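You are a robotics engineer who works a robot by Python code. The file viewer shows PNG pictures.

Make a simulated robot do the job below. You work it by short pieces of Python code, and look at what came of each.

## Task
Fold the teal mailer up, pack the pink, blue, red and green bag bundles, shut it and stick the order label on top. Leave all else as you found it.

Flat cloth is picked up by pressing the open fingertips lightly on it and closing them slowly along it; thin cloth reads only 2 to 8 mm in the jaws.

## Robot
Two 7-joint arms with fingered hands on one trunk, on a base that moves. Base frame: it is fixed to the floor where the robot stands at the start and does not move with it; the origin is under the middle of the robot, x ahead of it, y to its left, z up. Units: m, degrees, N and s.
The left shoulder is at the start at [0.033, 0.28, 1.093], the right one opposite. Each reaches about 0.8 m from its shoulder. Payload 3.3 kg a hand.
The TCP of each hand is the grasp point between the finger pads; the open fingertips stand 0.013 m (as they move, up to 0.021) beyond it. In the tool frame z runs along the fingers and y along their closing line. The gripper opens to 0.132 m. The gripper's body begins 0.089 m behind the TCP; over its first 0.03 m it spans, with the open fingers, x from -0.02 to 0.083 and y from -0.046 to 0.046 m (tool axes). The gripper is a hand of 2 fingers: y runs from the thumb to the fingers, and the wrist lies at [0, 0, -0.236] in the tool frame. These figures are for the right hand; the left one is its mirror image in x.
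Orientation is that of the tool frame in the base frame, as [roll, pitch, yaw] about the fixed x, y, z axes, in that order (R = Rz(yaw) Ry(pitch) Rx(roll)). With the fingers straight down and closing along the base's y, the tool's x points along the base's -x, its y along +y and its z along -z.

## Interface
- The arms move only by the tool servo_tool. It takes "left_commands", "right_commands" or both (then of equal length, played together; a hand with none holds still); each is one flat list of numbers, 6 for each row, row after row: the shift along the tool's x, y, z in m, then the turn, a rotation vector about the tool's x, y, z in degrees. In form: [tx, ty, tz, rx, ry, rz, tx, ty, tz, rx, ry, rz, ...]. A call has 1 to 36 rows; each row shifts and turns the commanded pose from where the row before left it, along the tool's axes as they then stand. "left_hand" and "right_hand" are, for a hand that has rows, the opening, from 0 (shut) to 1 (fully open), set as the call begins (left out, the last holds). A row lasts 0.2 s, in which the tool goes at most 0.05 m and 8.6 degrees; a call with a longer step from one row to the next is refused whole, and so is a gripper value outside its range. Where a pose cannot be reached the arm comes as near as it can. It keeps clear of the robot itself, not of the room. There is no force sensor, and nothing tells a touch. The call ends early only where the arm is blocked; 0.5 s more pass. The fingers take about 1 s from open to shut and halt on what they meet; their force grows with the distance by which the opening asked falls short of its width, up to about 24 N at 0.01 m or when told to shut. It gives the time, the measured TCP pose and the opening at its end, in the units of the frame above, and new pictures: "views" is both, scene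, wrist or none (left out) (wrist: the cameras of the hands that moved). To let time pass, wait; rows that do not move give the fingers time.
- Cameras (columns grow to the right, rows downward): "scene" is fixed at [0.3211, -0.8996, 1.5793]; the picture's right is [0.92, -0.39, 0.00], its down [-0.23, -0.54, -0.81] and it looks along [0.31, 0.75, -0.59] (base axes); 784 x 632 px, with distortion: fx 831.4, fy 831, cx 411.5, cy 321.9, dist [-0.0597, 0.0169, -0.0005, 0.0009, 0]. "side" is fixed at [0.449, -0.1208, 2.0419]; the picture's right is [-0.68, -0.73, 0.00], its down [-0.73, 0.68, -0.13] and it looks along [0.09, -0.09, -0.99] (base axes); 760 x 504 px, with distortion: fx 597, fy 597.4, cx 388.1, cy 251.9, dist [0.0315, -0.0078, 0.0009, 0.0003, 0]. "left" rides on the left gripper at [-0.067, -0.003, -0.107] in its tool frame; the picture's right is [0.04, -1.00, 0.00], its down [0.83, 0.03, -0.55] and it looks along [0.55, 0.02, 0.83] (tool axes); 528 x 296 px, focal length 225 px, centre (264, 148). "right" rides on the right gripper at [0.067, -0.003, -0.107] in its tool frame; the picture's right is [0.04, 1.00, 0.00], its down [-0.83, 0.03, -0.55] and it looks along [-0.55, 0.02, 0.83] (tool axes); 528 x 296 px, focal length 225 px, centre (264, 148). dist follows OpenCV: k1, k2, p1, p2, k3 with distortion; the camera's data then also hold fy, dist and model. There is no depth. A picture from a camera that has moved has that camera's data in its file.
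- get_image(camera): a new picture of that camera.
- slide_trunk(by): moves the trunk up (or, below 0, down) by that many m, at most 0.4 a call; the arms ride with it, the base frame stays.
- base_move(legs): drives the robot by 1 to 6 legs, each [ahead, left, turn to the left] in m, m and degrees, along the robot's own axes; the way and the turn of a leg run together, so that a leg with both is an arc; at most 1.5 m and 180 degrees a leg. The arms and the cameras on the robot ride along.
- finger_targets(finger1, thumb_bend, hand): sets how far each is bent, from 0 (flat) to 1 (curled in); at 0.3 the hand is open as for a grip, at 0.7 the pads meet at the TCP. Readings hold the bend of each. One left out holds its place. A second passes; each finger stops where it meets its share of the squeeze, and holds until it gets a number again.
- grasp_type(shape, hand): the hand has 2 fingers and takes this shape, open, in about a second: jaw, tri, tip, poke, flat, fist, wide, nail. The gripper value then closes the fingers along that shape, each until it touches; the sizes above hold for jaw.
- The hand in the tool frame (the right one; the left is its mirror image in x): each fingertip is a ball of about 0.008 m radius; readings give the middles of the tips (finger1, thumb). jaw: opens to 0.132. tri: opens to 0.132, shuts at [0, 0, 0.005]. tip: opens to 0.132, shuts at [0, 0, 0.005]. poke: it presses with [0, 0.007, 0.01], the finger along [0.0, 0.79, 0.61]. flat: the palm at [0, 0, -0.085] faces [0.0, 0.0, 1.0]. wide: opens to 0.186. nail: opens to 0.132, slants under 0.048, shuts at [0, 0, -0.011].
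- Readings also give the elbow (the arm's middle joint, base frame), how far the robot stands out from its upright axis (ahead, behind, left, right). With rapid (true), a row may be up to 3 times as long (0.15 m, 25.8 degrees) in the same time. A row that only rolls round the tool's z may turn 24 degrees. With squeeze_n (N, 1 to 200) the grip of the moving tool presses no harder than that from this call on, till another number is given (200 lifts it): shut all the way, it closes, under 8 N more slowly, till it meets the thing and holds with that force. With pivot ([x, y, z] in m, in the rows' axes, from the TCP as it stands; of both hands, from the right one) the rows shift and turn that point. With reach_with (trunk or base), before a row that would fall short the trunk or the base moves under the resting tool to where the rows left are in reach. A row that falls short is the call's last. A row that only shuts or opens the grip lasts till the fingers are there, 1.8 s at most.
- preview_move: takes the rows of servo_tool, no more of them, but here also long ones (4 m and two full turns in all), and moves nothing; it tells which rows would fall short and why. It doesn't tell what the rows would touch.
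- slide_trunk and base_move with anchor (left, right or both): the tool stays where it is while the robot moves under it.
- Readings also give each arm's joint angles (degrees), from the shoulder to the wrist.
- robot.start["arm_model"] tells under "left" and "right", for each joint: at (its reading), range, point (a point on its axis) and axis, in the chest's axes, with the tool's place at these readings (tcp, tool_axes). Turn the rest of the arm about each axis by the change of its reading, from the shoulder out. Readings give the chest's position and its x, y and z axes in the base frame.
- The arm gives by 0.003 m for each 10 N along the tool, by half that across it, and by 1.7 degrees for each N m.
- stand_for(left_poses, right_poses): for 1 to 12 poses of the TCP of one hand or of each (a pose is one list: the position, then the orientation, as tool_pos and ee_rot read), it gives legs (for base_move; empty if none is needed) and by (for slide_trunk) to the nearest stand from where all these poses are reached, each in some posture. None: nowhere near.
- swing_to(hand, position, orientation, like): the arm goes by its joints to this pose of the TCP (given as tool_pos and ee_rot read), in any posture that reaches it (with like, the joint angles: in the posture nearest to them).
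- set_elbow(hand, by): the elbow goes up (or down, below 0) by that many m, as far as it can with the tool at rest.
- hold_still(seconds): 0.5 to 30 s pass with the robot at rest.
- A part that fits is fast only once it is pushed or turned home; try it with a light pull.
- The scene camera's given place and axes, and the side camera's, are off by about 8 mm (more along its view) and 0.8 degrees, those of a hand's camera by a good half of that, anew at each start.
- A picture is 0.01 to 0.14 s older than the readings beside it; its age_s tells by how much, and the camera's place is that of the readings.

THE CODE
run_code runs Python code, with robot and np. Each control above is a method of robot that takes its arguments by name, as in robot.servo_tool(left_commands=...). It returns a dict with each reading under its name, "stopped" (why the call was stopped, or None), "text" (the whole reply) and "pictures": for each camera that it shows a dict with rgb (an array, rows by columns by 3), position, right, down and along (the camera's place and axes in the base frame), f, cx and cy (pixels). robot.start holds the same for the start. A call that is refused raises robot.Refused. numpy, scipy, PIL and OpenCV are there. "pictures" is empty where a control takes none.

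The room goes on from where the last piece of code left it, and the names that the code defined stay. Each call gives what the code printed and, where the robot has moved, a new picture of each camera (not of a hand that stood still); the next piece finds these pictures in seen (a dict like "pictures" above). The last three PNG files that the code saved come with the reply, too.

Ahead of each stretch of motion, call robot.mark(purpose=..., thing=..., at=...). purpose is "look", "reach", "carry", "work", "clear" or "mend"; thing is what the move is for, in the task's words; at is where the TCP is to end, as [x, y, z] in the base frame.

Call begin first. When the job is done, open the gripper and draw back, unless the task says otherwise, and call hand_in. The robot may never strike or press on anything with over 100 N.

Request:
begin()

```text
The code runs in /workdir/runs/start0.
clock: 0.0
left_tool_pos: [0.34, 0.4576, 1.0517]
left_ee_rot: [179.9, 0.0, 180.0]
left_finger_gap: 0.1321
left_shape: jaw
left_bend: [0.3, 0.3]
left_fingertips: [[-0.0004, 0.0743, 0.0051], [-0.0002, -0.075, 0.0046]]
left_joint angles: [147.0, -5.6, 104.1, 89.7, 83.7, 52.9, -80.3]
left_elbow: [0.2129, 0.2798, 1.3234]
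right_tool_pos: [0.2338, -0.5734, 1.0717]
right_ee_rot: [-180.0, 0.0, -180.0]
right_finger_gap: 0.1317
right_shape: jaw
right_bend: [0.3, 0.3]
right_fingertips: [[0.0001, 0.0738, 0.005], [-0.0004, -0.0735, 0.0045]]
right_joint angles: [159.2, 8.5, 95.5, 90.2, 66.3, 64.0, 69.9]
right_elbow: [0.1536, -0.3494, 1.3488]
trunk travel left (down, up): [-0.375, 0.386]
robot x, y, heading: [-0.001, -0.002, 0.1]
stands out: [0.431, 0.28, 0.541, 0.657]
chest position: [0.0159, -0.002, 1.0932]
chest axes: [[0.9978, 0.0, -0.0664], [0.0, 1.0, 0.0005], [0.0664, -0.0005, 0.9978]]
at 0 s; pictures: scene, right, left, side
```

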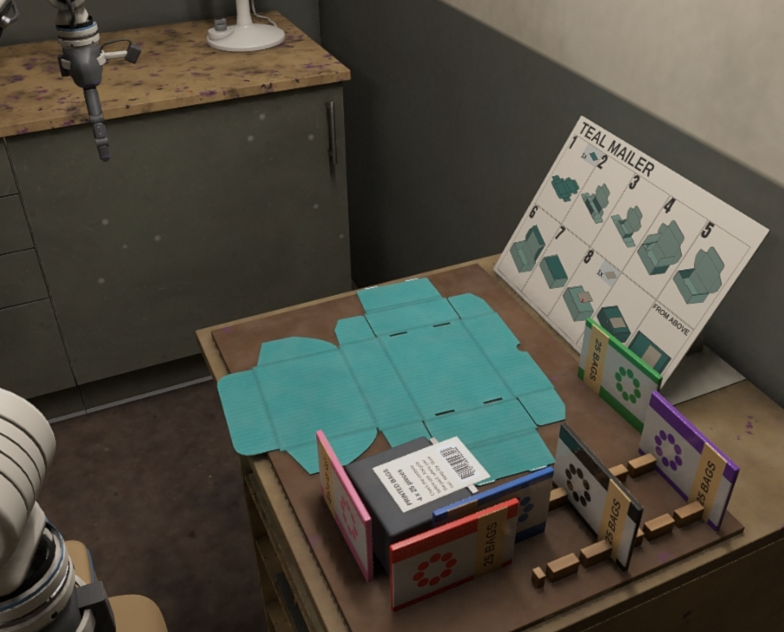

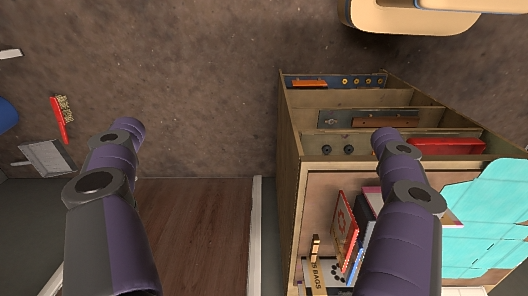

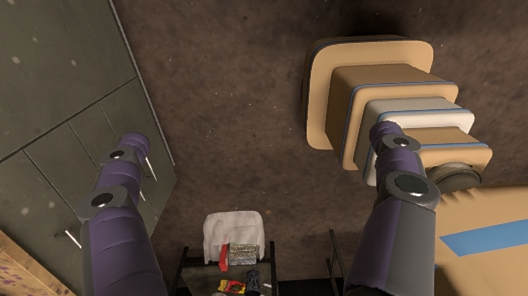

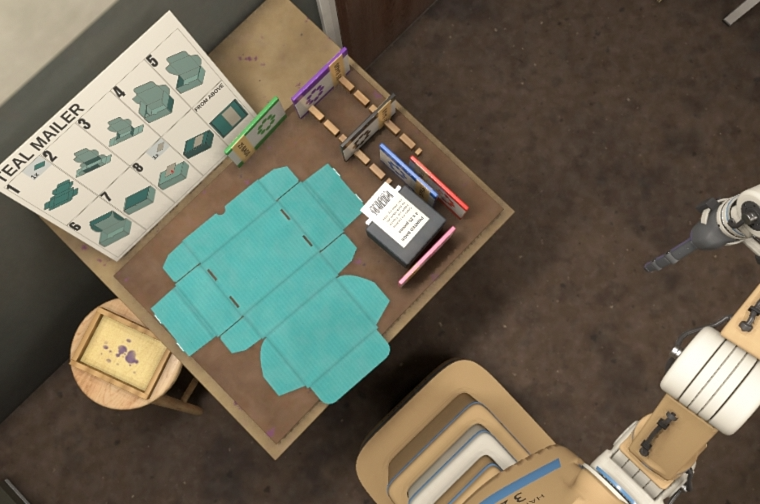

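```python
from PIL import Image
import cv2, json
print(robot.start.keys())
for k,v in robot.start['pictures'].items():
    print(k,{a:(b if a!='rgb' else b.shape) for a,b in v.items()})
print(json.dumps(robot.start['arm_model'],default=str))
def crop(img,box,s,name):
    im=Image.fromarray(img).crop(box); im=im.resize((int(im.width*s),int(im.height*s)),Image.LANCZOS); im.save(name)
S0=robot.start['pictures']
crop(S0['scene']['rgb'],(480,100,784,400),4,'a.png')
crop(S0['side']['rgb'],(0,0,280,280),4,'b.png')
crop(S0['scene']['rgb'],(190,260,784,632),2.5,'c.png')
```

```text
dict_keys(['stopped', 'text', 'clock', 'left_tool_pos', 'left_ee_rot', 'left_finger_gap', 'left_shape', 'left_bend', 'left_fingertips', 'left_joint angles', 'left_elbow', 'right_tool_pos', 'right_ee_rot', 'right_finger_gap', 'right_shape', 'right_bend', 'right_fingertips', 'right_joint angles', 'right_elbow', 'trunk travel left (down, up)', 'robot x, y, heading', 'stands out', 'chest position', 'chest axes', 'pictures', 'arm_model'])
scene {'position': array([ 0.3211, -0.8996,  1.5793]), 'right': array([ 0.922 , -0.3872,  0.    ]), 'down': array([-0.2267, -0.5397, -0.8108]), 'along': array([ 0.3139,  0.7475, -0.5854]), 'f': 831.4, 'cx': 411.5, 'cy': 321.9, 'fy': 831.0, 'dist': array([-0.0597,  0.0169, -0.0005,  0.0009,  0.    ]), 'model': 'radial', 'age_s': 0.115, 'rgb': (632, 784, 3)}
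right {'position': array([ 0.1665, -0.5745,  1.1793]), 'right': array([-0.0408,  0.9992,  0.0028]), 'down': array([0.8326, 0.0324, 0.553 ]), 'along': array([ 0.5524,  0.0248, -0.8332]), 'f': 225.1, 'cx': 264.0, 'cy': 148.0, 'age_s': 0.023, 'rgb': (296, 528, 3)}
left {'position': array([0.408 , 0.454 , 1.1582]), 'right': array([-0.0417, -0.9992, -0.001 ]), 'down': array([-0.8325,  0.0343,  0.553 ]), 'along': array([-0.5525,  0.0239, -0.8332]), 'f': 225.1, 'cx': 264.0, 'cy': 148.0, 'age_s': 0.04, 'rgb': (296, 528, 3)}
side {'position': array([ 0.449 , -0.1208,  2.0419]), 'right': array([-0.6808, -0.7325,  0.    ]), 'down': array([-0.7266,  0.6753, -0.1262]), 'along': array([ 0.0925, -0.0859, -0.992 ]), 'f': 597.0, 'cx': 388.1, 'cy': 251.9, 'fy': 597.4, 'dist': array([ 0.0315, -0.0078,  0.0009,  0.0003,  0.    ]), 'model': 'radial', 'age_s': 0.122, 'rgb': (504, 760, 3)}
{"left": {"at": [146.96, -5.59, 104.07, 89.74, 83.7, 52.87, -80.28], "range": [[-66.0, 170.0], [-23.0, 147.0], [-147.0, 147.0], [2.0, 144.0], [-84.0, 84.0], [-115.0, 115.0], [-172.0, 172.0]], "point": [[0.0167, 0.2147, 0.0007], [0.0167, 0.2808, 0.0006], [0.0639, 0.2723, 0.0737], [0.1812, 0.2799, 0.2426], [0.2475, 0.4681, 0.2565], [0.306, 0.4585, 0.2177], [0.3097, 0.4585, 0.1628]], "axis": [[0.0, -1.0, 0.0005], [-0.8399, 0.0003, 0.5427], [-0.5401, 0.0971, -0.836], [-0.8018, 0.2423, 0.5462], [-0.539, 0.1014, -0.8362], [0.1685, 0.9856, 0.0109], [-0.0684, 0.0006, 0.9977]], "slides": [false, false, false, false, false, false, false], "tcp": [0.3221, 0.4584, -0.0181], "tool_axes": [[-0.9977, -0.0001, -0.0684], [0.0, 1.0, -0.0006], [0.0684, -0.0006, -0.9977]]}, "right": {"at": [159.16, 8.53, 95.45, 90.16, 66.33, 63.97, 69.9], "range": [[-66.0, 170.0], [-23.0, 147.0], [-147.0, 147.0], [2.0, 144.0], [-84.0, 84.0], [-115.0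, 115.0], [-172.0, 172.0]], "point": [[0.0167, -0.2136, 0.0009], [0.0167, -0.2796, 0.0009], [0.0472, -0.2925, 0.0818], [0.1193, -0.3506, 0.2656], [0.1363, -0.5497, 0.2573], [0.198, -0.5716, 0.2305], [0.2018, -0.5716, 0.1756]], "axis": [[0.0, -1.0, 0.0005], [0.9357, -0.0002, -0.3529], [0.349, -0.1478, 0.9254], [0.9364, 0.0938, -0.3382], [0.3491, -0.1506, 0.9249], [0.3431, 0.939, 0.0234], [0.069, -0.0003, -0.9976]], "slides": [false, false, false, false, false, false, false], "tcp": [0.2143, -0.5717, -0.0053], "tool_axes": [[-0.9976, 0.0003, -0.069], [0.0003, 1.0, -0.0003], [0.069, -0.0003, -0.9976]]}}
at 0 s; pictures: a.png, b.png, c.png
```

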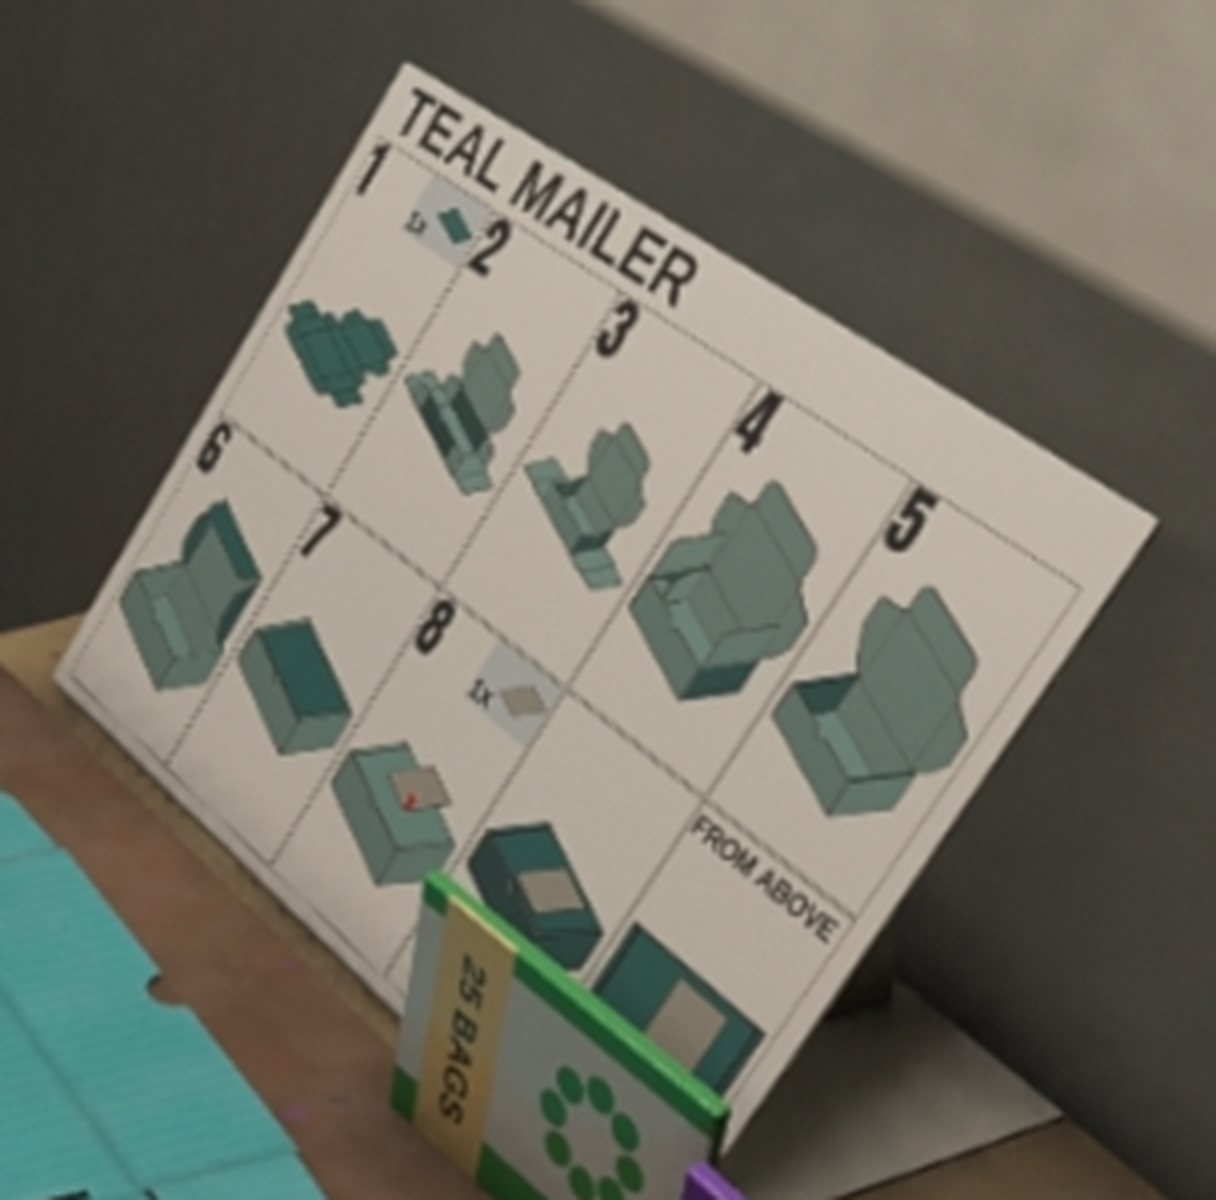

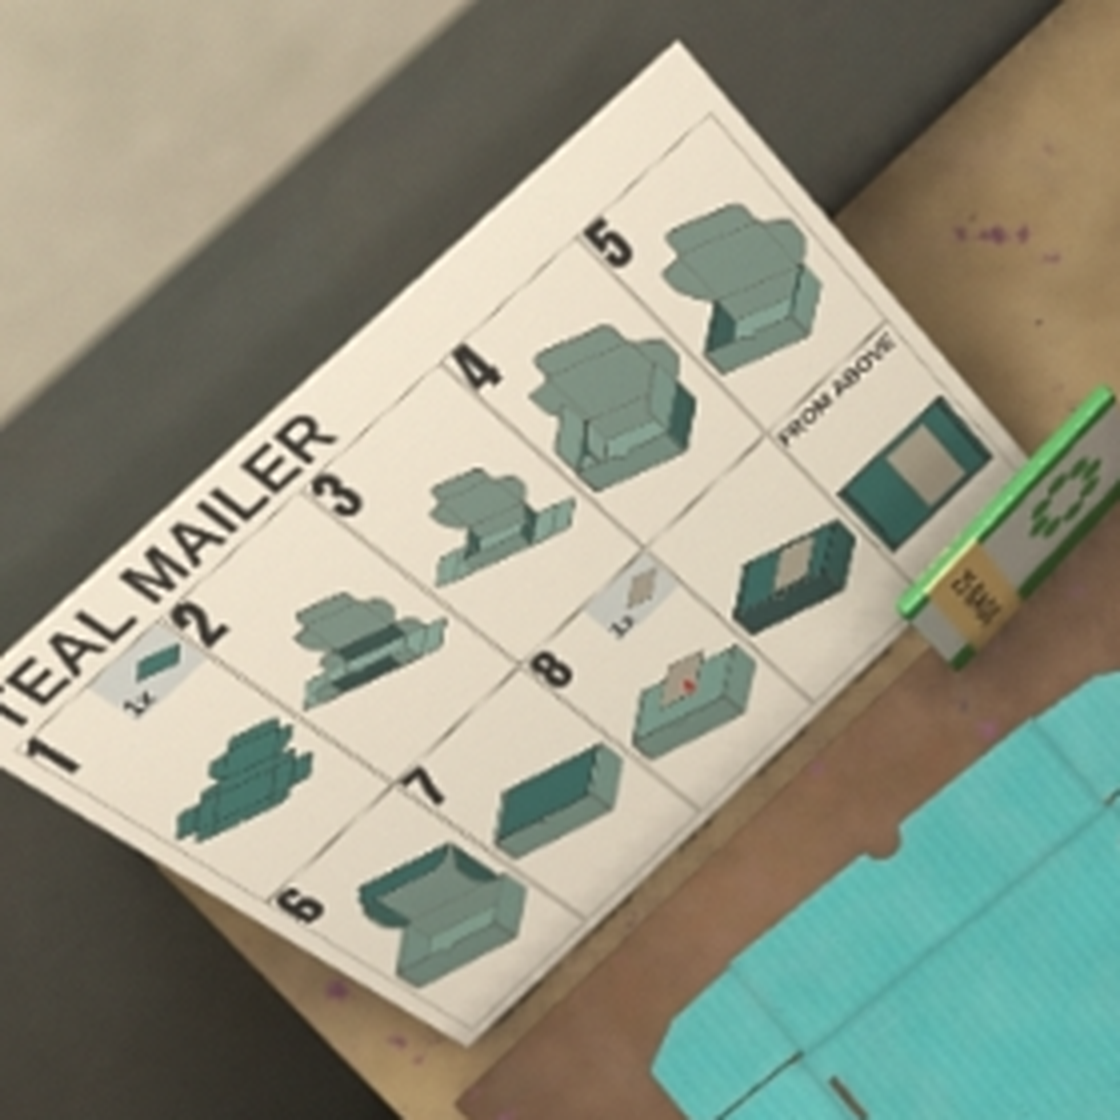

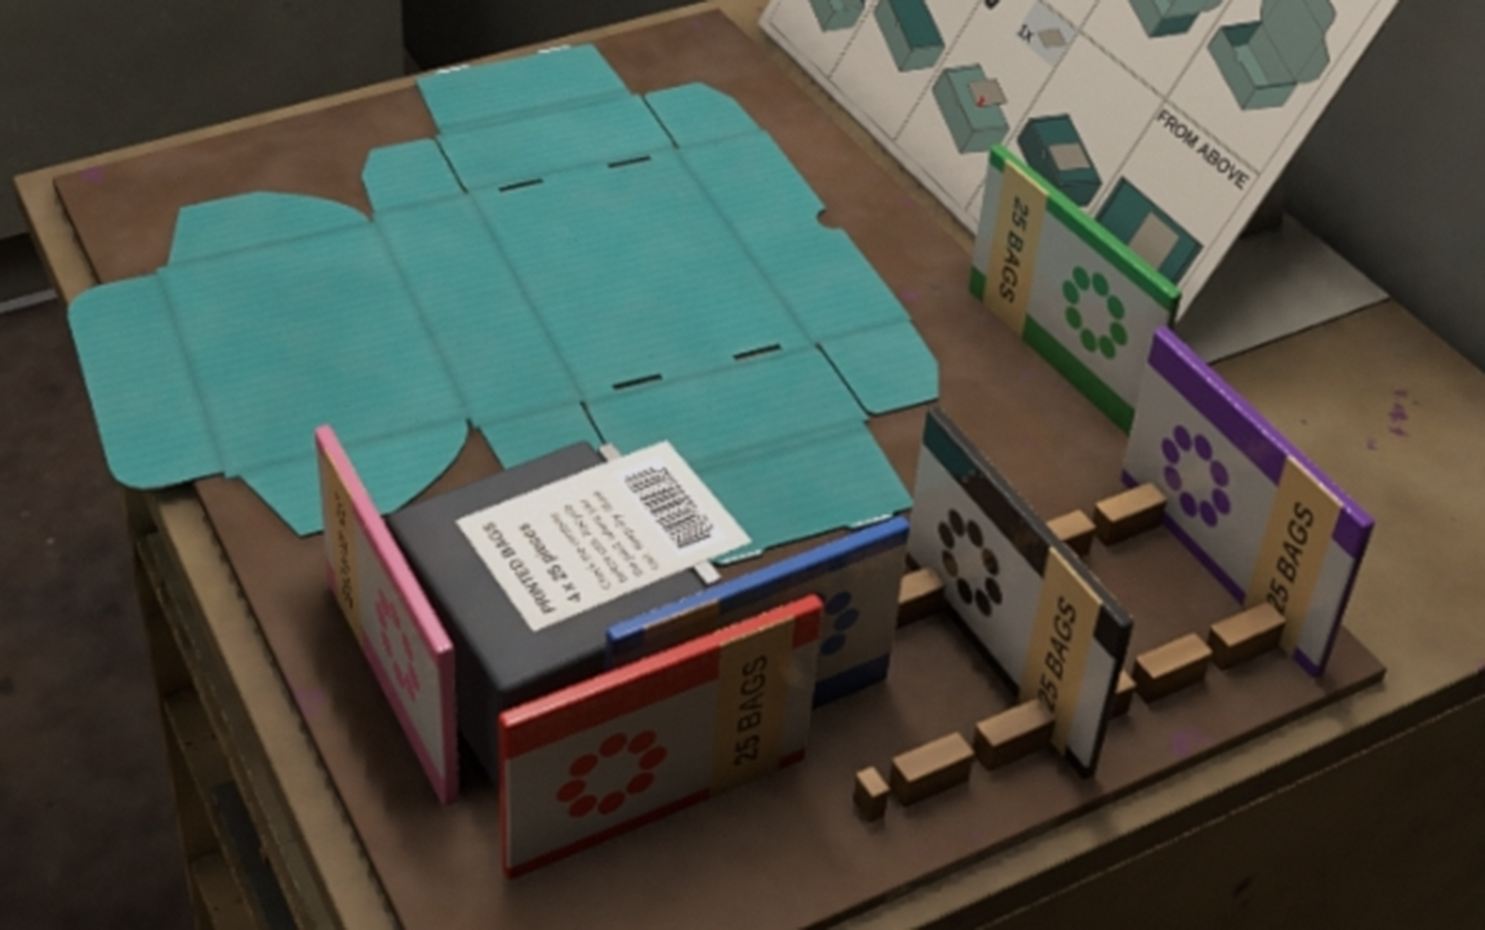

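```python
def gridcrop(img,box,s,name,step=20,pts=None,lines=None):
    from PIL import ImageDraw
    im=Image.fromarray(img).crop(box); im=im.resize((int(im.width*s),int(im.height*s)),Image.BICUBIC)
    d=ImageDraw.Draw(im)
    def T(p): return ((p[0]+0.5-box[0])*s,(p[1]+0.5-box[1])*s)
    if step:
        for x in range((box[0]//step+1)*step,box[2],step):
            X=T((x,0))[0]; d.line([(X,0),(X,8)],fill=(255,255,0)); d.text((X+2,8),str(x),fill=(255,255,0))
            for y in range((box[1]//step+1)*step,box[3],step):
                Y=T((0,y))[1]; d.ellipse([X-1,Y-1,X+1,Y+1],fill=(255,255,0))
        for y in range((box[1]//step+1)*step,box[3],step):
            Y=T((0,y))[1]; d.line([(0,Y),(8,Y)],fill=(255,255,0)); d.text((10,Y-5),str(y),fill=(255,255,0))
    if pts is not None:
        for p in pts:
            X,Y=T(p); d.ellipse([X-3,Y-3,X+3,Y+3],outline=(255,0,0))
    if lines is not None:
        for l in lines:
            d.line([T(p) for p in l],fill=(255,0,0))
    im.save(name)
# average several pictures for less grain
def avg(cam,n=6):
    ims=[robot.get_image(camera=cam) for _ in range(n)]
    return ims
r=robot.get_image(camera='side'); print(r.keys())
gridcrop(S0['side']['rgb'],(130,140,420,420),5,'a.png')
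gridcrop(S0['scene']['rgb'],(200,265,580,510),4,'b.png')
gridcrop(S0['side']['rgb'],(210,30,520,300),5,'c.png')
```

```text
dict_keys(['stopped', 'text', 'taken', 'pictures'])
at 0 s; pictures: a.png, b.png, c.png
```

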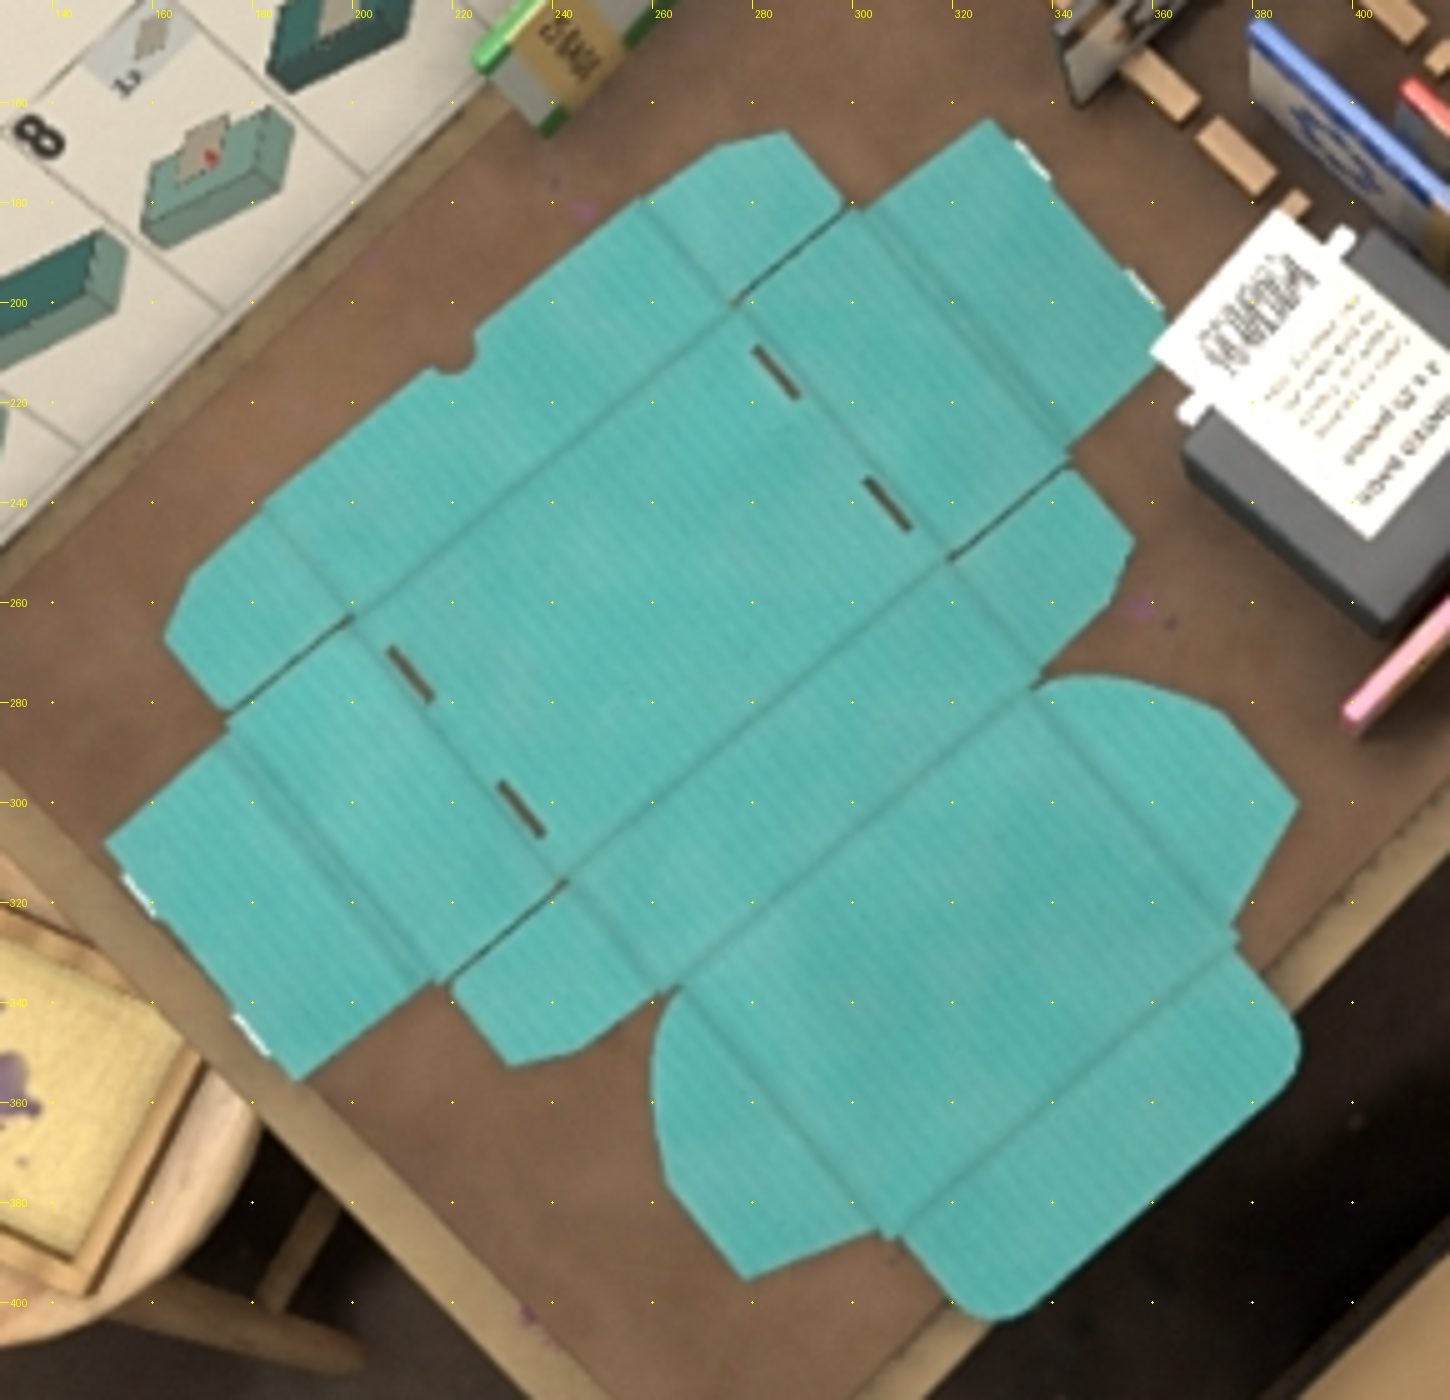

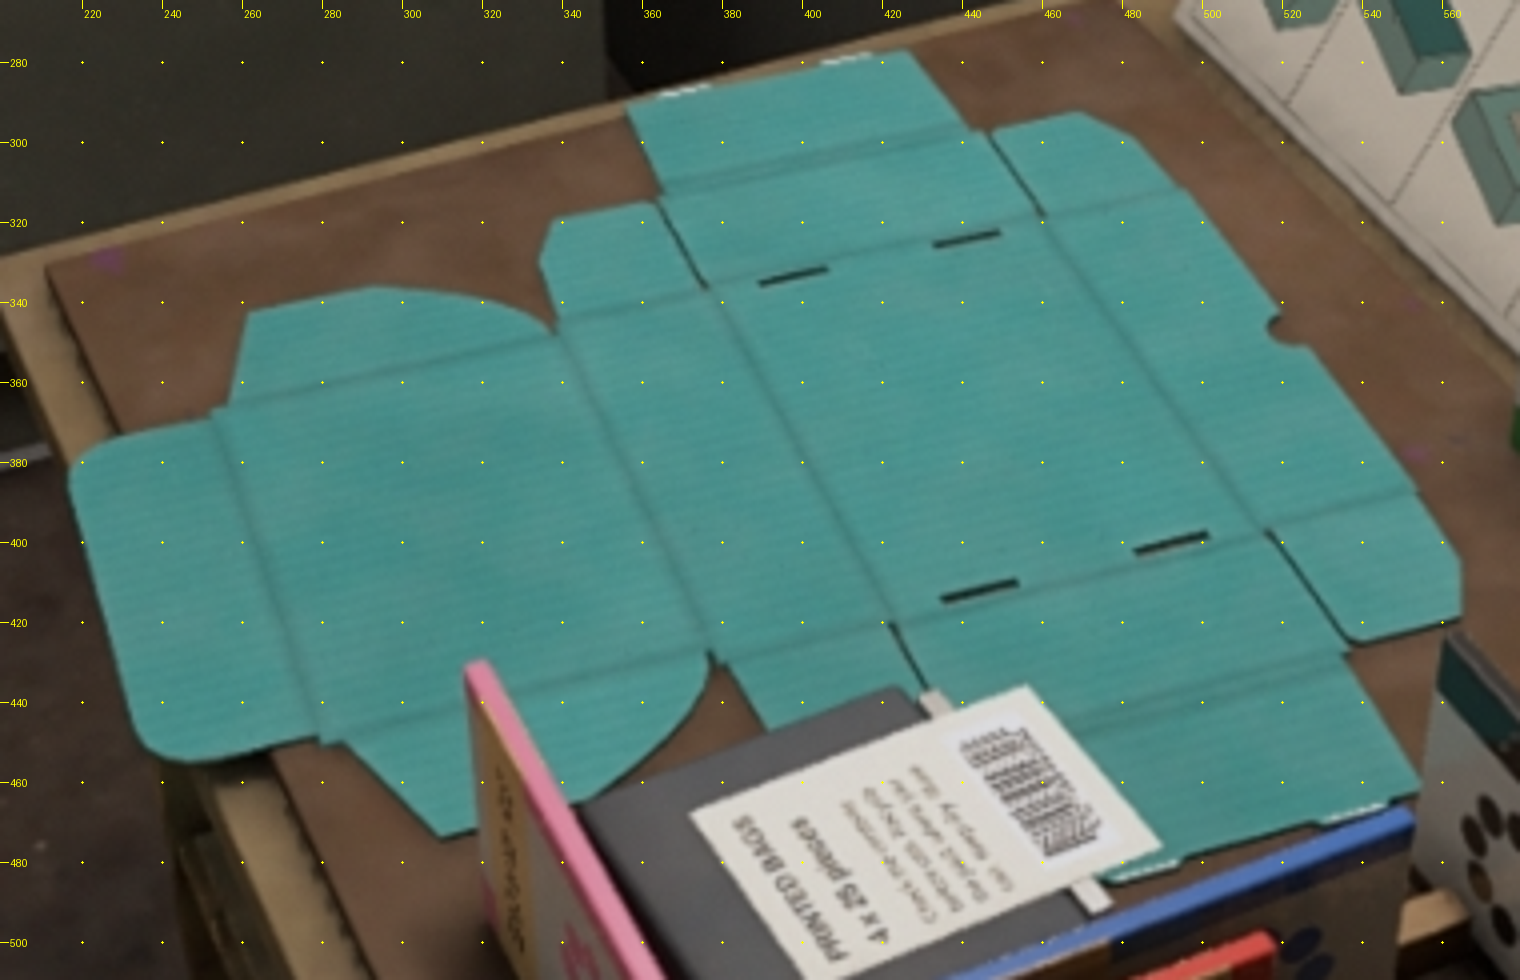

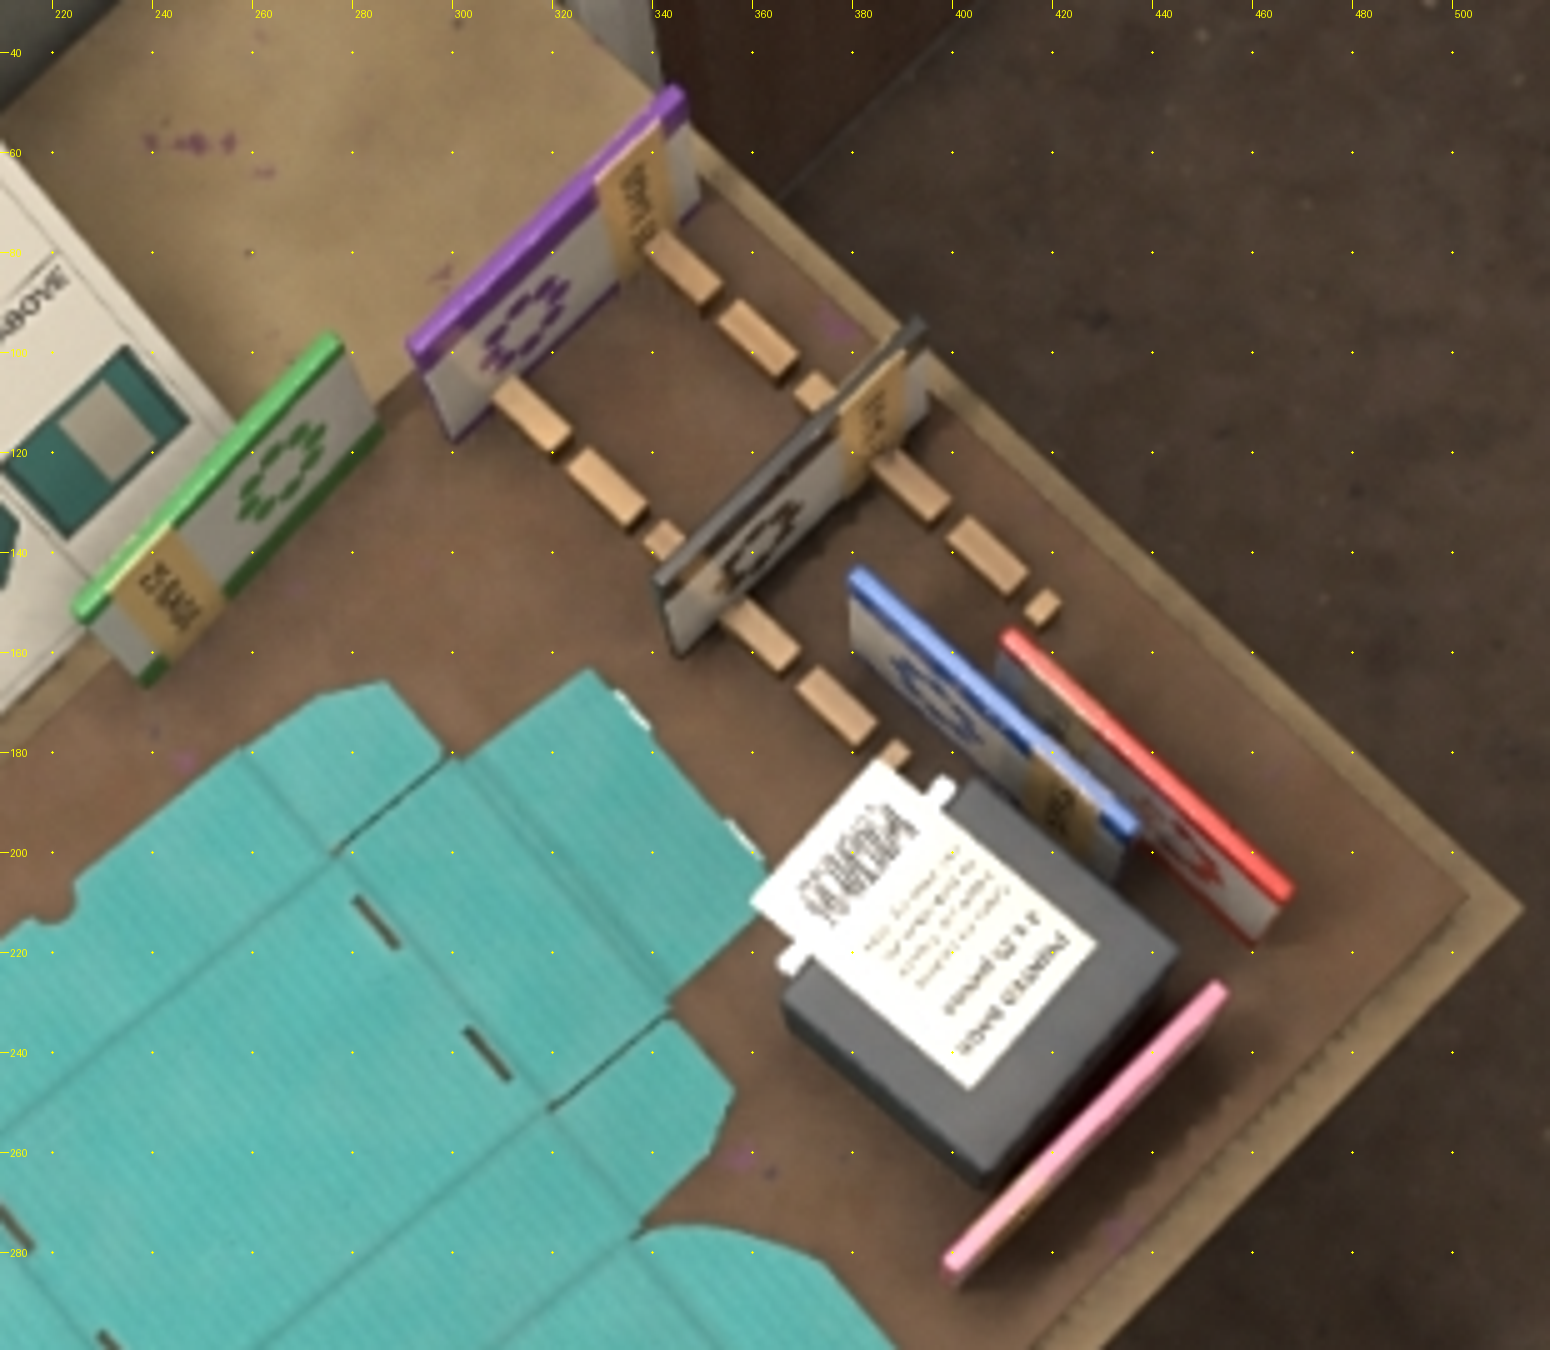

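```python
from scipy.spatial.transform import Rotation as Rot
from scipy.optimize import least_squares
np.set_printoptions(precision=4,suppress=True,linewidth=160)
def camof(p):
    return dict(pos=np.array(p['position'],float),R=np.array([p['right'],p['down'],p['along']],float),
      K=np.array([[p['f'],0,p['cx']],[0,p.get('fy',p['f']),p['cy']],[0,0,1.]]),dist=np.array(p.get('dist',np.zeros(5)),float))
def proj(c,P):
    P=np.atleast_2d(np.array(P,float)); q=(P-c['pos'])@c['R'].T
    uv,_=cv2.projectPoints(q,np.zeros(3),np.zeros(3),c['K'],c['dist']); return uv[:,0,:]
def ray(c,uv):
    n=cv2.undistortPoints(np.array([[uv]],float),c['K'],c['dist'])[0,0]
    d=np.array([n[0],n[1],1.])@c['R']; return d/np.linalg.norm(d)
def onz(c,uv,z):
    d=ray(c,uv); return c['pos']+d*(z-c['pos'][2])/d[2]
def tri(*obs):
    A=np.zeros((3,3));b=np.zeros(3)
    for c,uv in obs:
        d=ray(c,uv);M=np.eye(3)-np.outer(d,d);A+=M;b+=M@c['pos']
    P=np.linalg.solve(A,b)
    e=[np.linalg.norm(np.cross(P-c['pos'],ray(c,uv))) for c,uv in obs]
    return P,max(e)
CS=camof(S0['scene']);CT=camof(S0['side'])
def a_(x,y): return (130+x/5-0.5,140+y/5-0.5)
def b_(x,y): return (200+x/4-0.5,265+y/4-0.5)
def c_(x,y): return (210+x/5-0.5,30+y/5-0.5)
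def c2_(x,y): return (190+x/2.5-0.5,260+y/2.5-0.5)
pairs={
'slotFL':(a_(411,675),b_(967,239)),'slotBL':(a_(521,809),b_(794,277)),
'slotFR':(a_(777,372),b_(1171,543)),'slotBR':(a_(888,504),b_(980,591)),
'cFL':(a_(352,618),b_(1046,216)),'cBL':(a_(567,880),b_(708,290)),
'cFR':(a_(733,304),b_(1267,529)),'cBR':(a_(948,560),b_(891,622)),
'inLF':(a_(104,843),b_(909,49)),'inLB':(a_(297,1081),b_(626,104)),
'inRF':(a_(989,118),b_(1423,790)),
'dustL':(a_(746,1280),b_(248,313)),'dustR':(a_(1299,803),b_(441,839)),
'lidL':(a_(886,1241),b_(211,410)),'lidR':(a_(1241,940),b_(322,744)),
'earFL':(a_(163,637),b_(1081,111)),'earFR':(a_(786,130),b_(1461,617)),'earBL':(a_(512,1066),b_(553,219)),
'lab1':(c_(750,901),b_(1027,684)),'lab2':(c_(879,757),b_(1163,846)),'lab3':(c_(970,1090),b_(689,814)),'lab4':(c_(1098,943),c2_(535,631)),
'matBL':((271,447),b_(46,267)),
'matBR':(c_(1472,895),None),
'pinkL':(c_(948,1268),c2_(323,428)),'pinkR':(c_(1222,987),c2_(446,650)),
'redB':(c_(1289,893),c2_(503,717)),'redF':(c_(1006,634),c2_(820,598)),
'blueB':(c_(1134,830),c2_(610,631)),'blueF':(c_(853,572),c2_(907,520)),
'greenL':(c_(78,608),c2_(997,148)),'greenR':(c_(338,338),c2_(1177,293)),
'purpL':(c_(413,348),c2_(1163,330)),'purpR':(c_(680,91),c2_(1369,517)),
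'blkL':(c_(658,582),c2_(934,408)),'blkR':(c_(922,323),c2_(1128,621)),
}
PP={}
for k,(u,v) in pairs.items():
    if v is None: continue
    P,e=tri((CT,u),(CS,v));PP[k]=P;print(k,P,round(e,4))
```

```text
slotFL [0.7808 0.073  0.7986] 0.0003
slotBL [0.7076 0.0761 0.7986] 0.0002
slotFR [ 0.7719 -0.1235  0.7996] 0.0007
slotBR [ 0.6985 -0.1203  0.7997] 0.0003
cFL [0.8162 0.0753 0.7984] 0.0008
cBL [0.673  0.0813 0.7986] 0.0006
cFR [ 0.807  -0.1295  0.799 ] 0.0003
cBR [ 0.6637 -0.1229  0.7997] 0.0003
inLF [0.8148 0.2104 0.7986] 0.0011
inLB [0.6864 0.2148 0.8005] 0.001
inRF [ 0.7927 -0.2631  0.7985] 0.001
dustL [0.5019 0.1336 0.8008] 0.0009
dustR [ 0.4895 -0.1616  0.8002] 0.0002
lidL [0.4745 0.0822 0.7995] 0.0007
lidR [ 0.4651 -0.1059  0.8008] 0.0008
earFL [0.863  0.1378 0.7988] 0.0003
earFR [ 0.8477 -0.1961  0.7985] 0.001
earBL [0.6311 0.1469 0.801 ] 0.0009
lab1 [ 0.6585 -0.2378  0.8733] 0.0002
lab2 [ 0.6659 -0.315   0.8742] 0.0007
lab3 [ 0.5435 -0.2501  0.8743] 0.0
lab4 [ 0.5518 -0.3273  0.8757] 0.0
matBL [0.4374 0.2152 0.7858] 0.0013
pinkL [ 0.4977 -0.1942  0.9016] 0.0007
pinkR [ 0.5042 -0.3455  0.9039] 0.0
redB [ 0.5128 -0.3894  0.9065] 0.0003
redF [ 0.6631 -0.3804  0.9033] 0.0003
blueB [ 0.5719 -0.363   0.9044] 0.0003
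blueF [ 0.7224 -0.3536  0.9019] 0.0005
greenL [ 0.9192 -0.1206  0.8994] 0.0009
greenR [ 0.9319 -0.2688  0.902 ] 0.0003
purpL [ 0.9095 -0.2882  0.8998] 0.0003
purpR [ 0.9139 -0.4367  0.9048] 0.0008
blkL [ 0.7718 -0.2947  0.9021] 0.0004
blkR [ 0.7786 -0.4429  0.9023] 0.0004
at 0 s; pictures: none, as the robot has not moved
```

```python
from PIL import ImageDraw
def avgimg(cam,n=8):
    ps=[robot.get_image(camera=cam)['pictures'][cam] for _ in range(n)]
    return np.mean([p['rgb'].astype(float) for p in ps],0).round().astype(np.uint8),ps[-1]
IT,_=avgimg('side');IS,_=avgimg('scene')
print(np.abs(IT.astype(int)-S0['side']['rgb']).mean())
C0=np.mean([PP[k] for k in ['cFL','cBL','cFR','cBR']],0)
ex=(PP['cFL']+PP['cFR']-PP['cBL']-PP['cBR']);ey=(PP['cFL']+PP['cBL']-PP['cFR']-PP['cBR'])
print(C0,np.degrees(np.arctan2(ex[1],ex[0])),np.degrees(np.arctan2(-ey[0],ey[1])))
yaw0=np.radians(-2.55)
def ortho(c,img,C,yaw,z,box,s,name=None,step=0.02):
    # box: umin,umax (ahead), vmin,vmax (left); picture up = +u, left = +v
    u=np.arange(box[1],box[0],-1/s);v=np.arange(box[3],box[2],-1/s)
    U,V=np.meshgrid(u,v,indexing='ij')
    P=np.stack([C[0]+U*np.cos(yaw)-V*np.sin(yaw),C[1]+U*np.sin(yaw)+V*np.cos(yaw),np.full_like(U,z)],-1).reshape(-1,3)
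    q=(P-c['pos'])@c['R'].T; x=q[:,0]/q[:,2];y=q[:,1]/q[:,2];k=c['dist'];r2=x*x+y*y
    f=1+k[0]*r2+k[1]*r2*r2+k[4]*r2**3
    xd=x*f+2*k[2]*x*y+k[3]*(r2+2*x*x);yd=y*f+k[2]*(r2+2*y*y)+2*k[3]*x*y
    mx=(c['K'][0,0]*xd+c['K'][0,2]).reshape(U.shape).astype(np.float32);my=(c['K'][1,1]*yd+c['K'][1,2]).reshape(U.shape).astype(np.float32)
    out=cv2.remap(img,mx,my,cv2.INTER_CUBIC)
    if name:
        im=Image.fromarray(out);d=ImageDraw.Draw(im)
        for uu in np.arange(np.ceil(box[0]/step)*step,box[1],step):
            Y=(box[1]-uu)*s;d.text((2,Y-5),'%d'%round(uu*1000),fill=(255,255,0))
            for vv in np.arange(np.ceil(box[2]/step)*step,box[3],step):
                X=(box[3]-vv)*s;d.ellipse([X-1,Y-1,X+1,Y+1],fill=(255,255,0))
        for vv in np.arange(np.ceil(box[2]/step)*step,box[3],step):
            d.text(((box[3]-vv)*s-8,2),'%d'%round(vv*1000),fill=(255,255,0))
        im.save(name)
    return out
o1=ortho(CT,IT,C0,yaw0,0.7995,(-0.34,0.16,-0.26,0.26),2500,'a.png')
o2=ortho(CS,IS,C0,yaw0,0.7995,(-0.34,0.16,-0.26,0.26),2500,'b.png')
```

```text
0.6311394806460596
[ 0.7399 -0.0239  0.7989] -2.530280345421713 -2.5998423845255627
at 0 s; pictures: a.png, b.png
```

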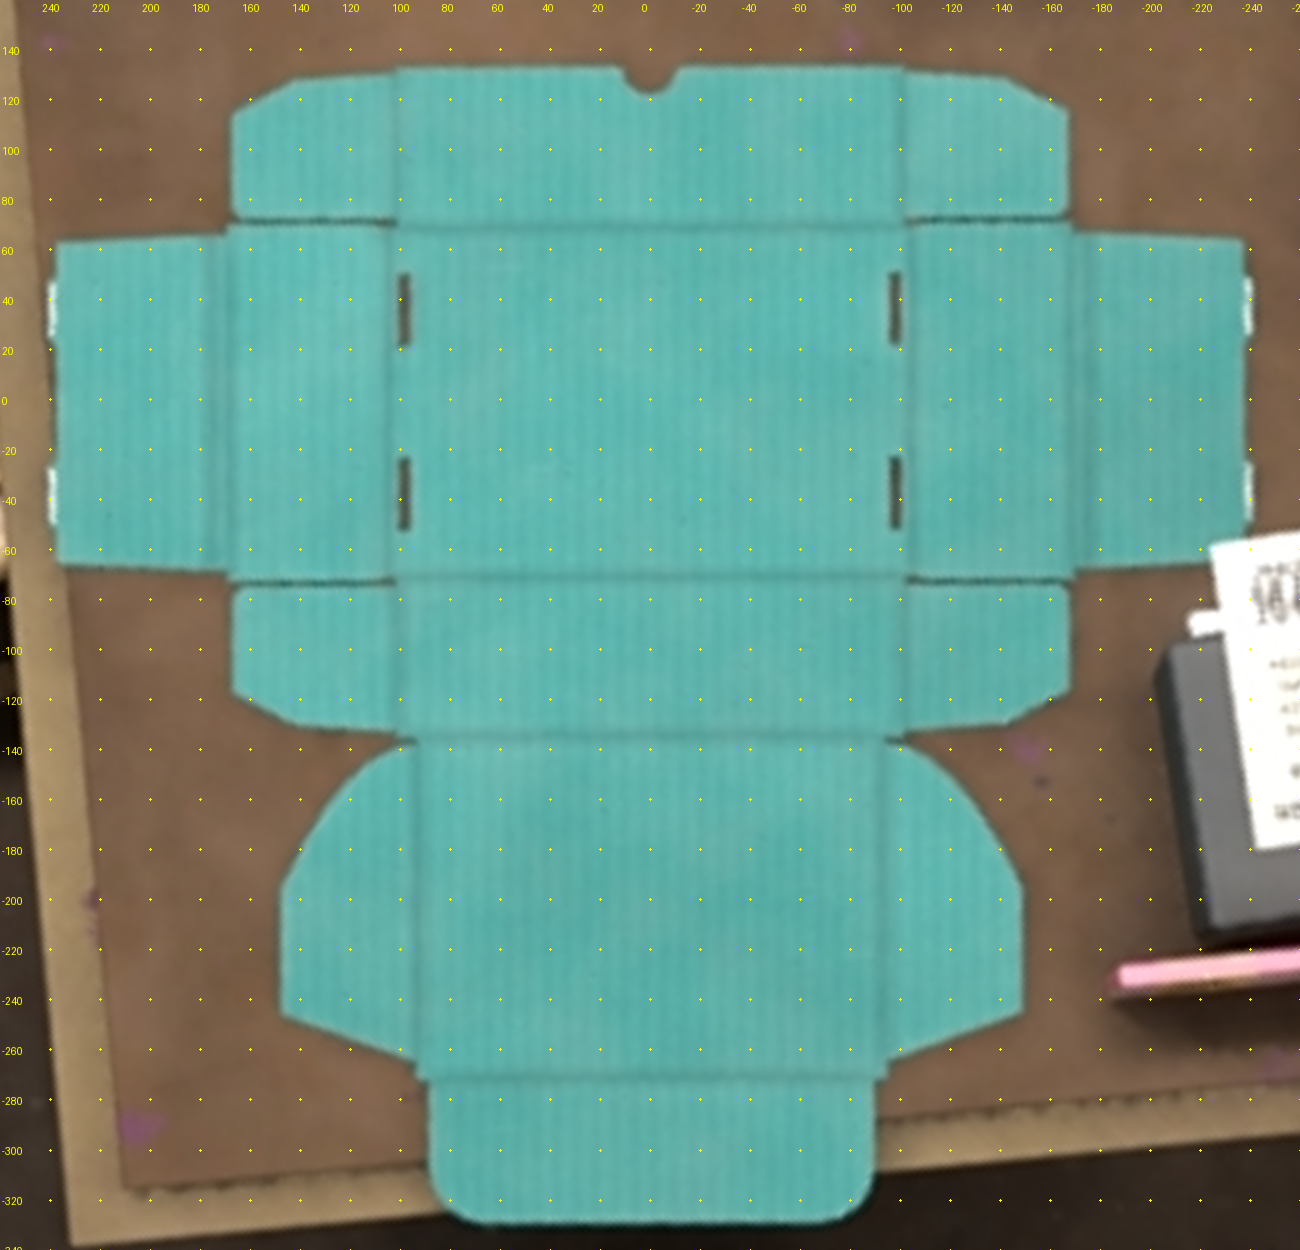

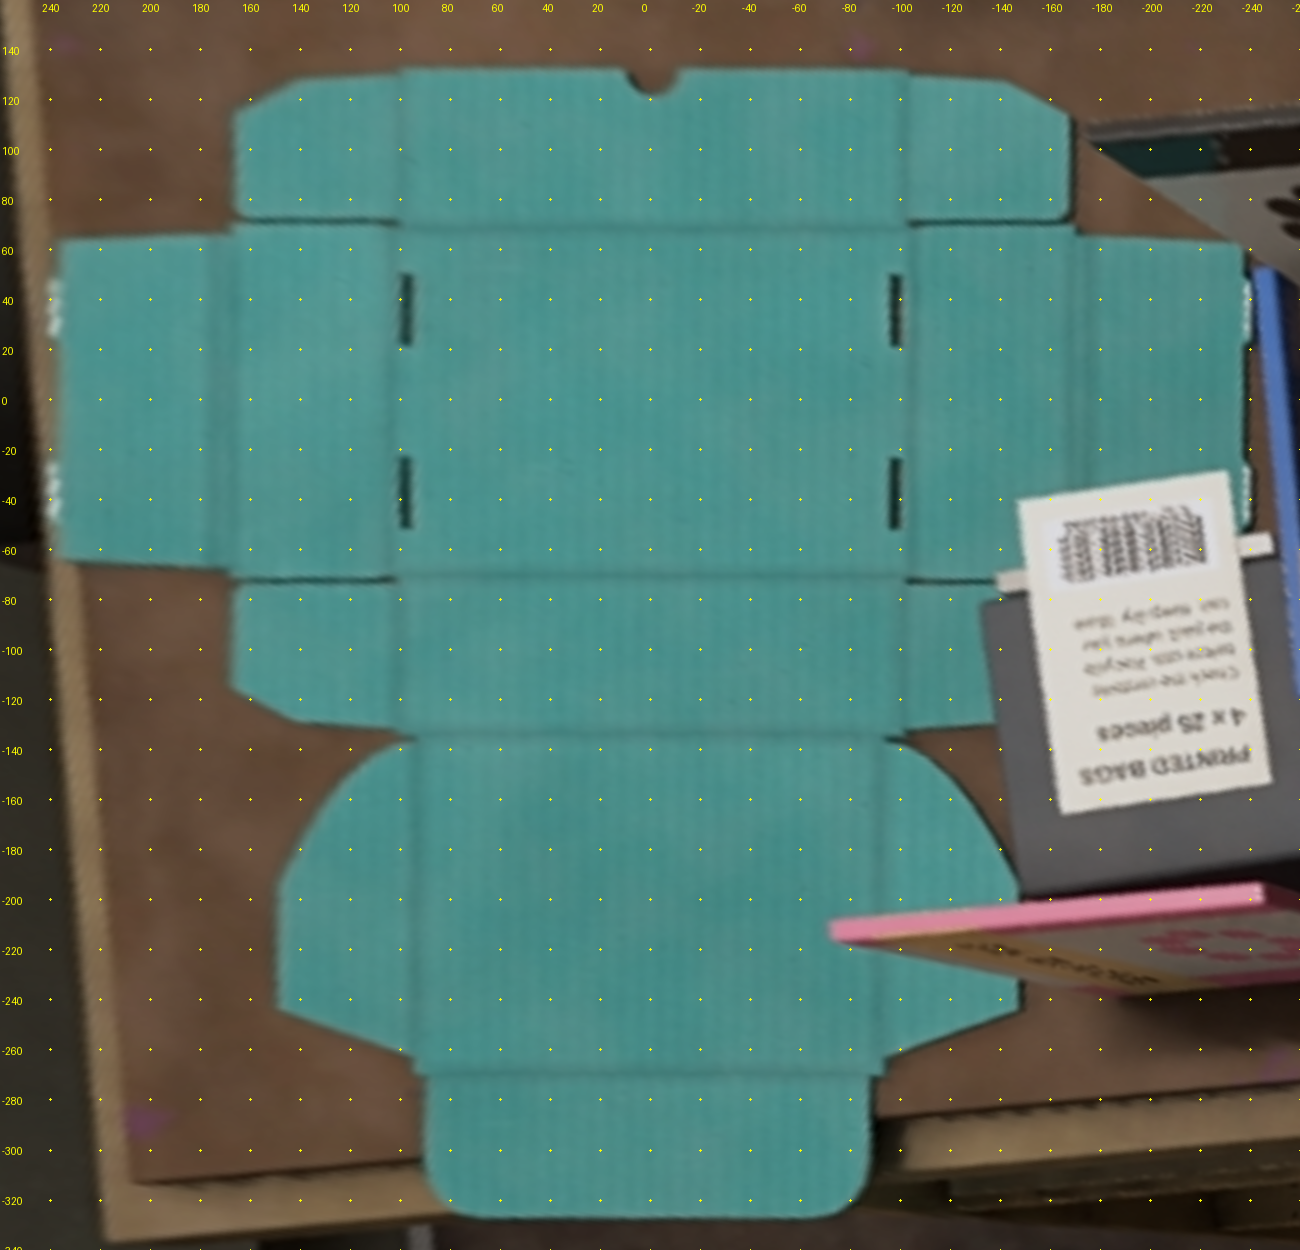

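```python
import time
for P in ([0.74,-0.1,0.81],[0.6,-0.1,0.81],[0.87,-0.1,0.81],[0.925,-0.195,0.89]):
    for o in ([180,0,180],[180,-30,0],[180,30,180],[180,45,180],[180,-45,180]):
        try:
            r=robot.stand_for(right_poses=[P+o]); print(P,o,Rot.from_euler('xyz',o,degrees=True).as_matrix()[:,2].round(2),r['text'].replace('\n',' | '))
        except Exception as e: print(P,o,e)
crop(S0['right']['rgb'],(0,0,528,296),3,'a.png')
crop(S0['left']['rgb'],(0,0,528,296),3,'b.png')
crop(IS,(30,0,170,170),7,'c.png')
```

```text
[0.74, -0.1, 0.81] [180, 0, 180] [ 0.  0. -1.] legs: [[0.225, 0.3, 0.0], [0.0, 0.0, 15.0]] | by: 0.0
[0.74, -0.1, 0.81] [180, -30, 0] [ 0.5  -0.   -0.87] legs: [[0.075, 0.075, 0.0], [0.0, 0.0, 15.0]] | by: -0.1
[0.74, -0.1, 0.81] [180, 30, 180] [ 0.5   0.   -0.87] legs: [[0.075, 0.075, 0.0], [0.0, 0.0, 15.0]] | by: -0.1
[0.74, -0.1, 0.81] [180, 45, 180] [ 0.71  0.   -0.71] legs: [[0.075, 0.0, 0.0], [0.0, 0.0, 15.0]] | by: 0.0
[0.74, -0.1, 0.81] [180, -45, 180] [-0.71  0.   -0.71] legs: [[0.375, 0.375, 0.0], [0.0, 0.0, 30.0]] | by: 0.0
[0.6, -0.1, 0.81] [180, 0, 180] [ 0.  0. -1.] legs: [[0.075, 0.0, 0.0], [0.0, 0.0, 15.0]] | by: 0.0
[0.6, -0.1, 0.81] [180, -30, 0] [ 0.5  -0.   -0.87] legs: [[0.075, 0.0, 0.0]] | by: 0.0
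[0.6, -0.1, 0.81] [180, 30, 180] [ 0.5   0.   -0.87] legs: [[0.075, 0.0, 0.0]] | by: 0.0
[0.6, -0.1, 0.81] [180, 45, 180] [ 0.71  0.   -0.71] legs: [] | by: 0.0
[0.6, -0.1, 0.81] [180, -45, 180] [-0.71  0.   -0.71] legs: [[0.075, 0.0, 0.0], [0.0, 0.0, 60.0]] | by: 0.0
[0.87, -0.1, 0.81] [180, 0, 180] [ 0.  0. -1.] legs: [[0.375, 0.375, 0.0], [0.0, 0.0, 15.0]] | by: 0.0
[0.87, -0.1, 0.81] [180, -30, 0] [ 0.5  -0.   -0.87] legs: [[0.15, 0.225, 0.0], [0.0, 0.0, 30.0]] | by: 0.0
[0.87, -0.1, 0.81] [180, 30, 180] [ 0.5   0.   -0.87] legs: [[0.15, 0.225, 0.0], [0.0, 0.0, 30.0]] | by: 0.0
[0.87, -0.1, 0.81] [180, 45, 180] [ 0.71  0.   -0.71] legs: [[0.075, 0.075, 0.0], [0.0, 0.0, 30.0]] | by: -0.1
[0.87, -0.1, 0.81] [180, -45, 180] [-0.71  0.   -0.71] legs: None | by: None
[0.925, -0.195, 0.89] [180, 0, 180] [ 0.  0. -1.] legs: [[0.375, 0.375, 0.0], [0.0, 0.0, 30.0]] | by: 0.0
[0.925, -0.195, 0.89] [180, -30, 0] [ 0.5  -0.   -0.87] legs: [[0.375, 0.375, 0.0], [0.0, 0.0, 15.0]] | by: 0.0
[0.925, -0.195, 0.89] [180, 30, 180] [ 0.5   0.   -0.87] legs: [[0.375, 0.375, 0.0], [0.0, 0.0, 15.0]] | by: 0.0
[0.925, -0.195, 0.89] [180, 45, 180] [ 0.71  0.   -0.71] legs: [[0.075, 0.0, 0.0], [0.0, 0.0, 60.0]] | by: 0.0
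[0.925, -0.195, 0.89] [180, -45, 180] [-0.71  0.   -0.71] legs: None | by: None
at 0 s; pictures: scene, side, a.png, b.png, c.png
```

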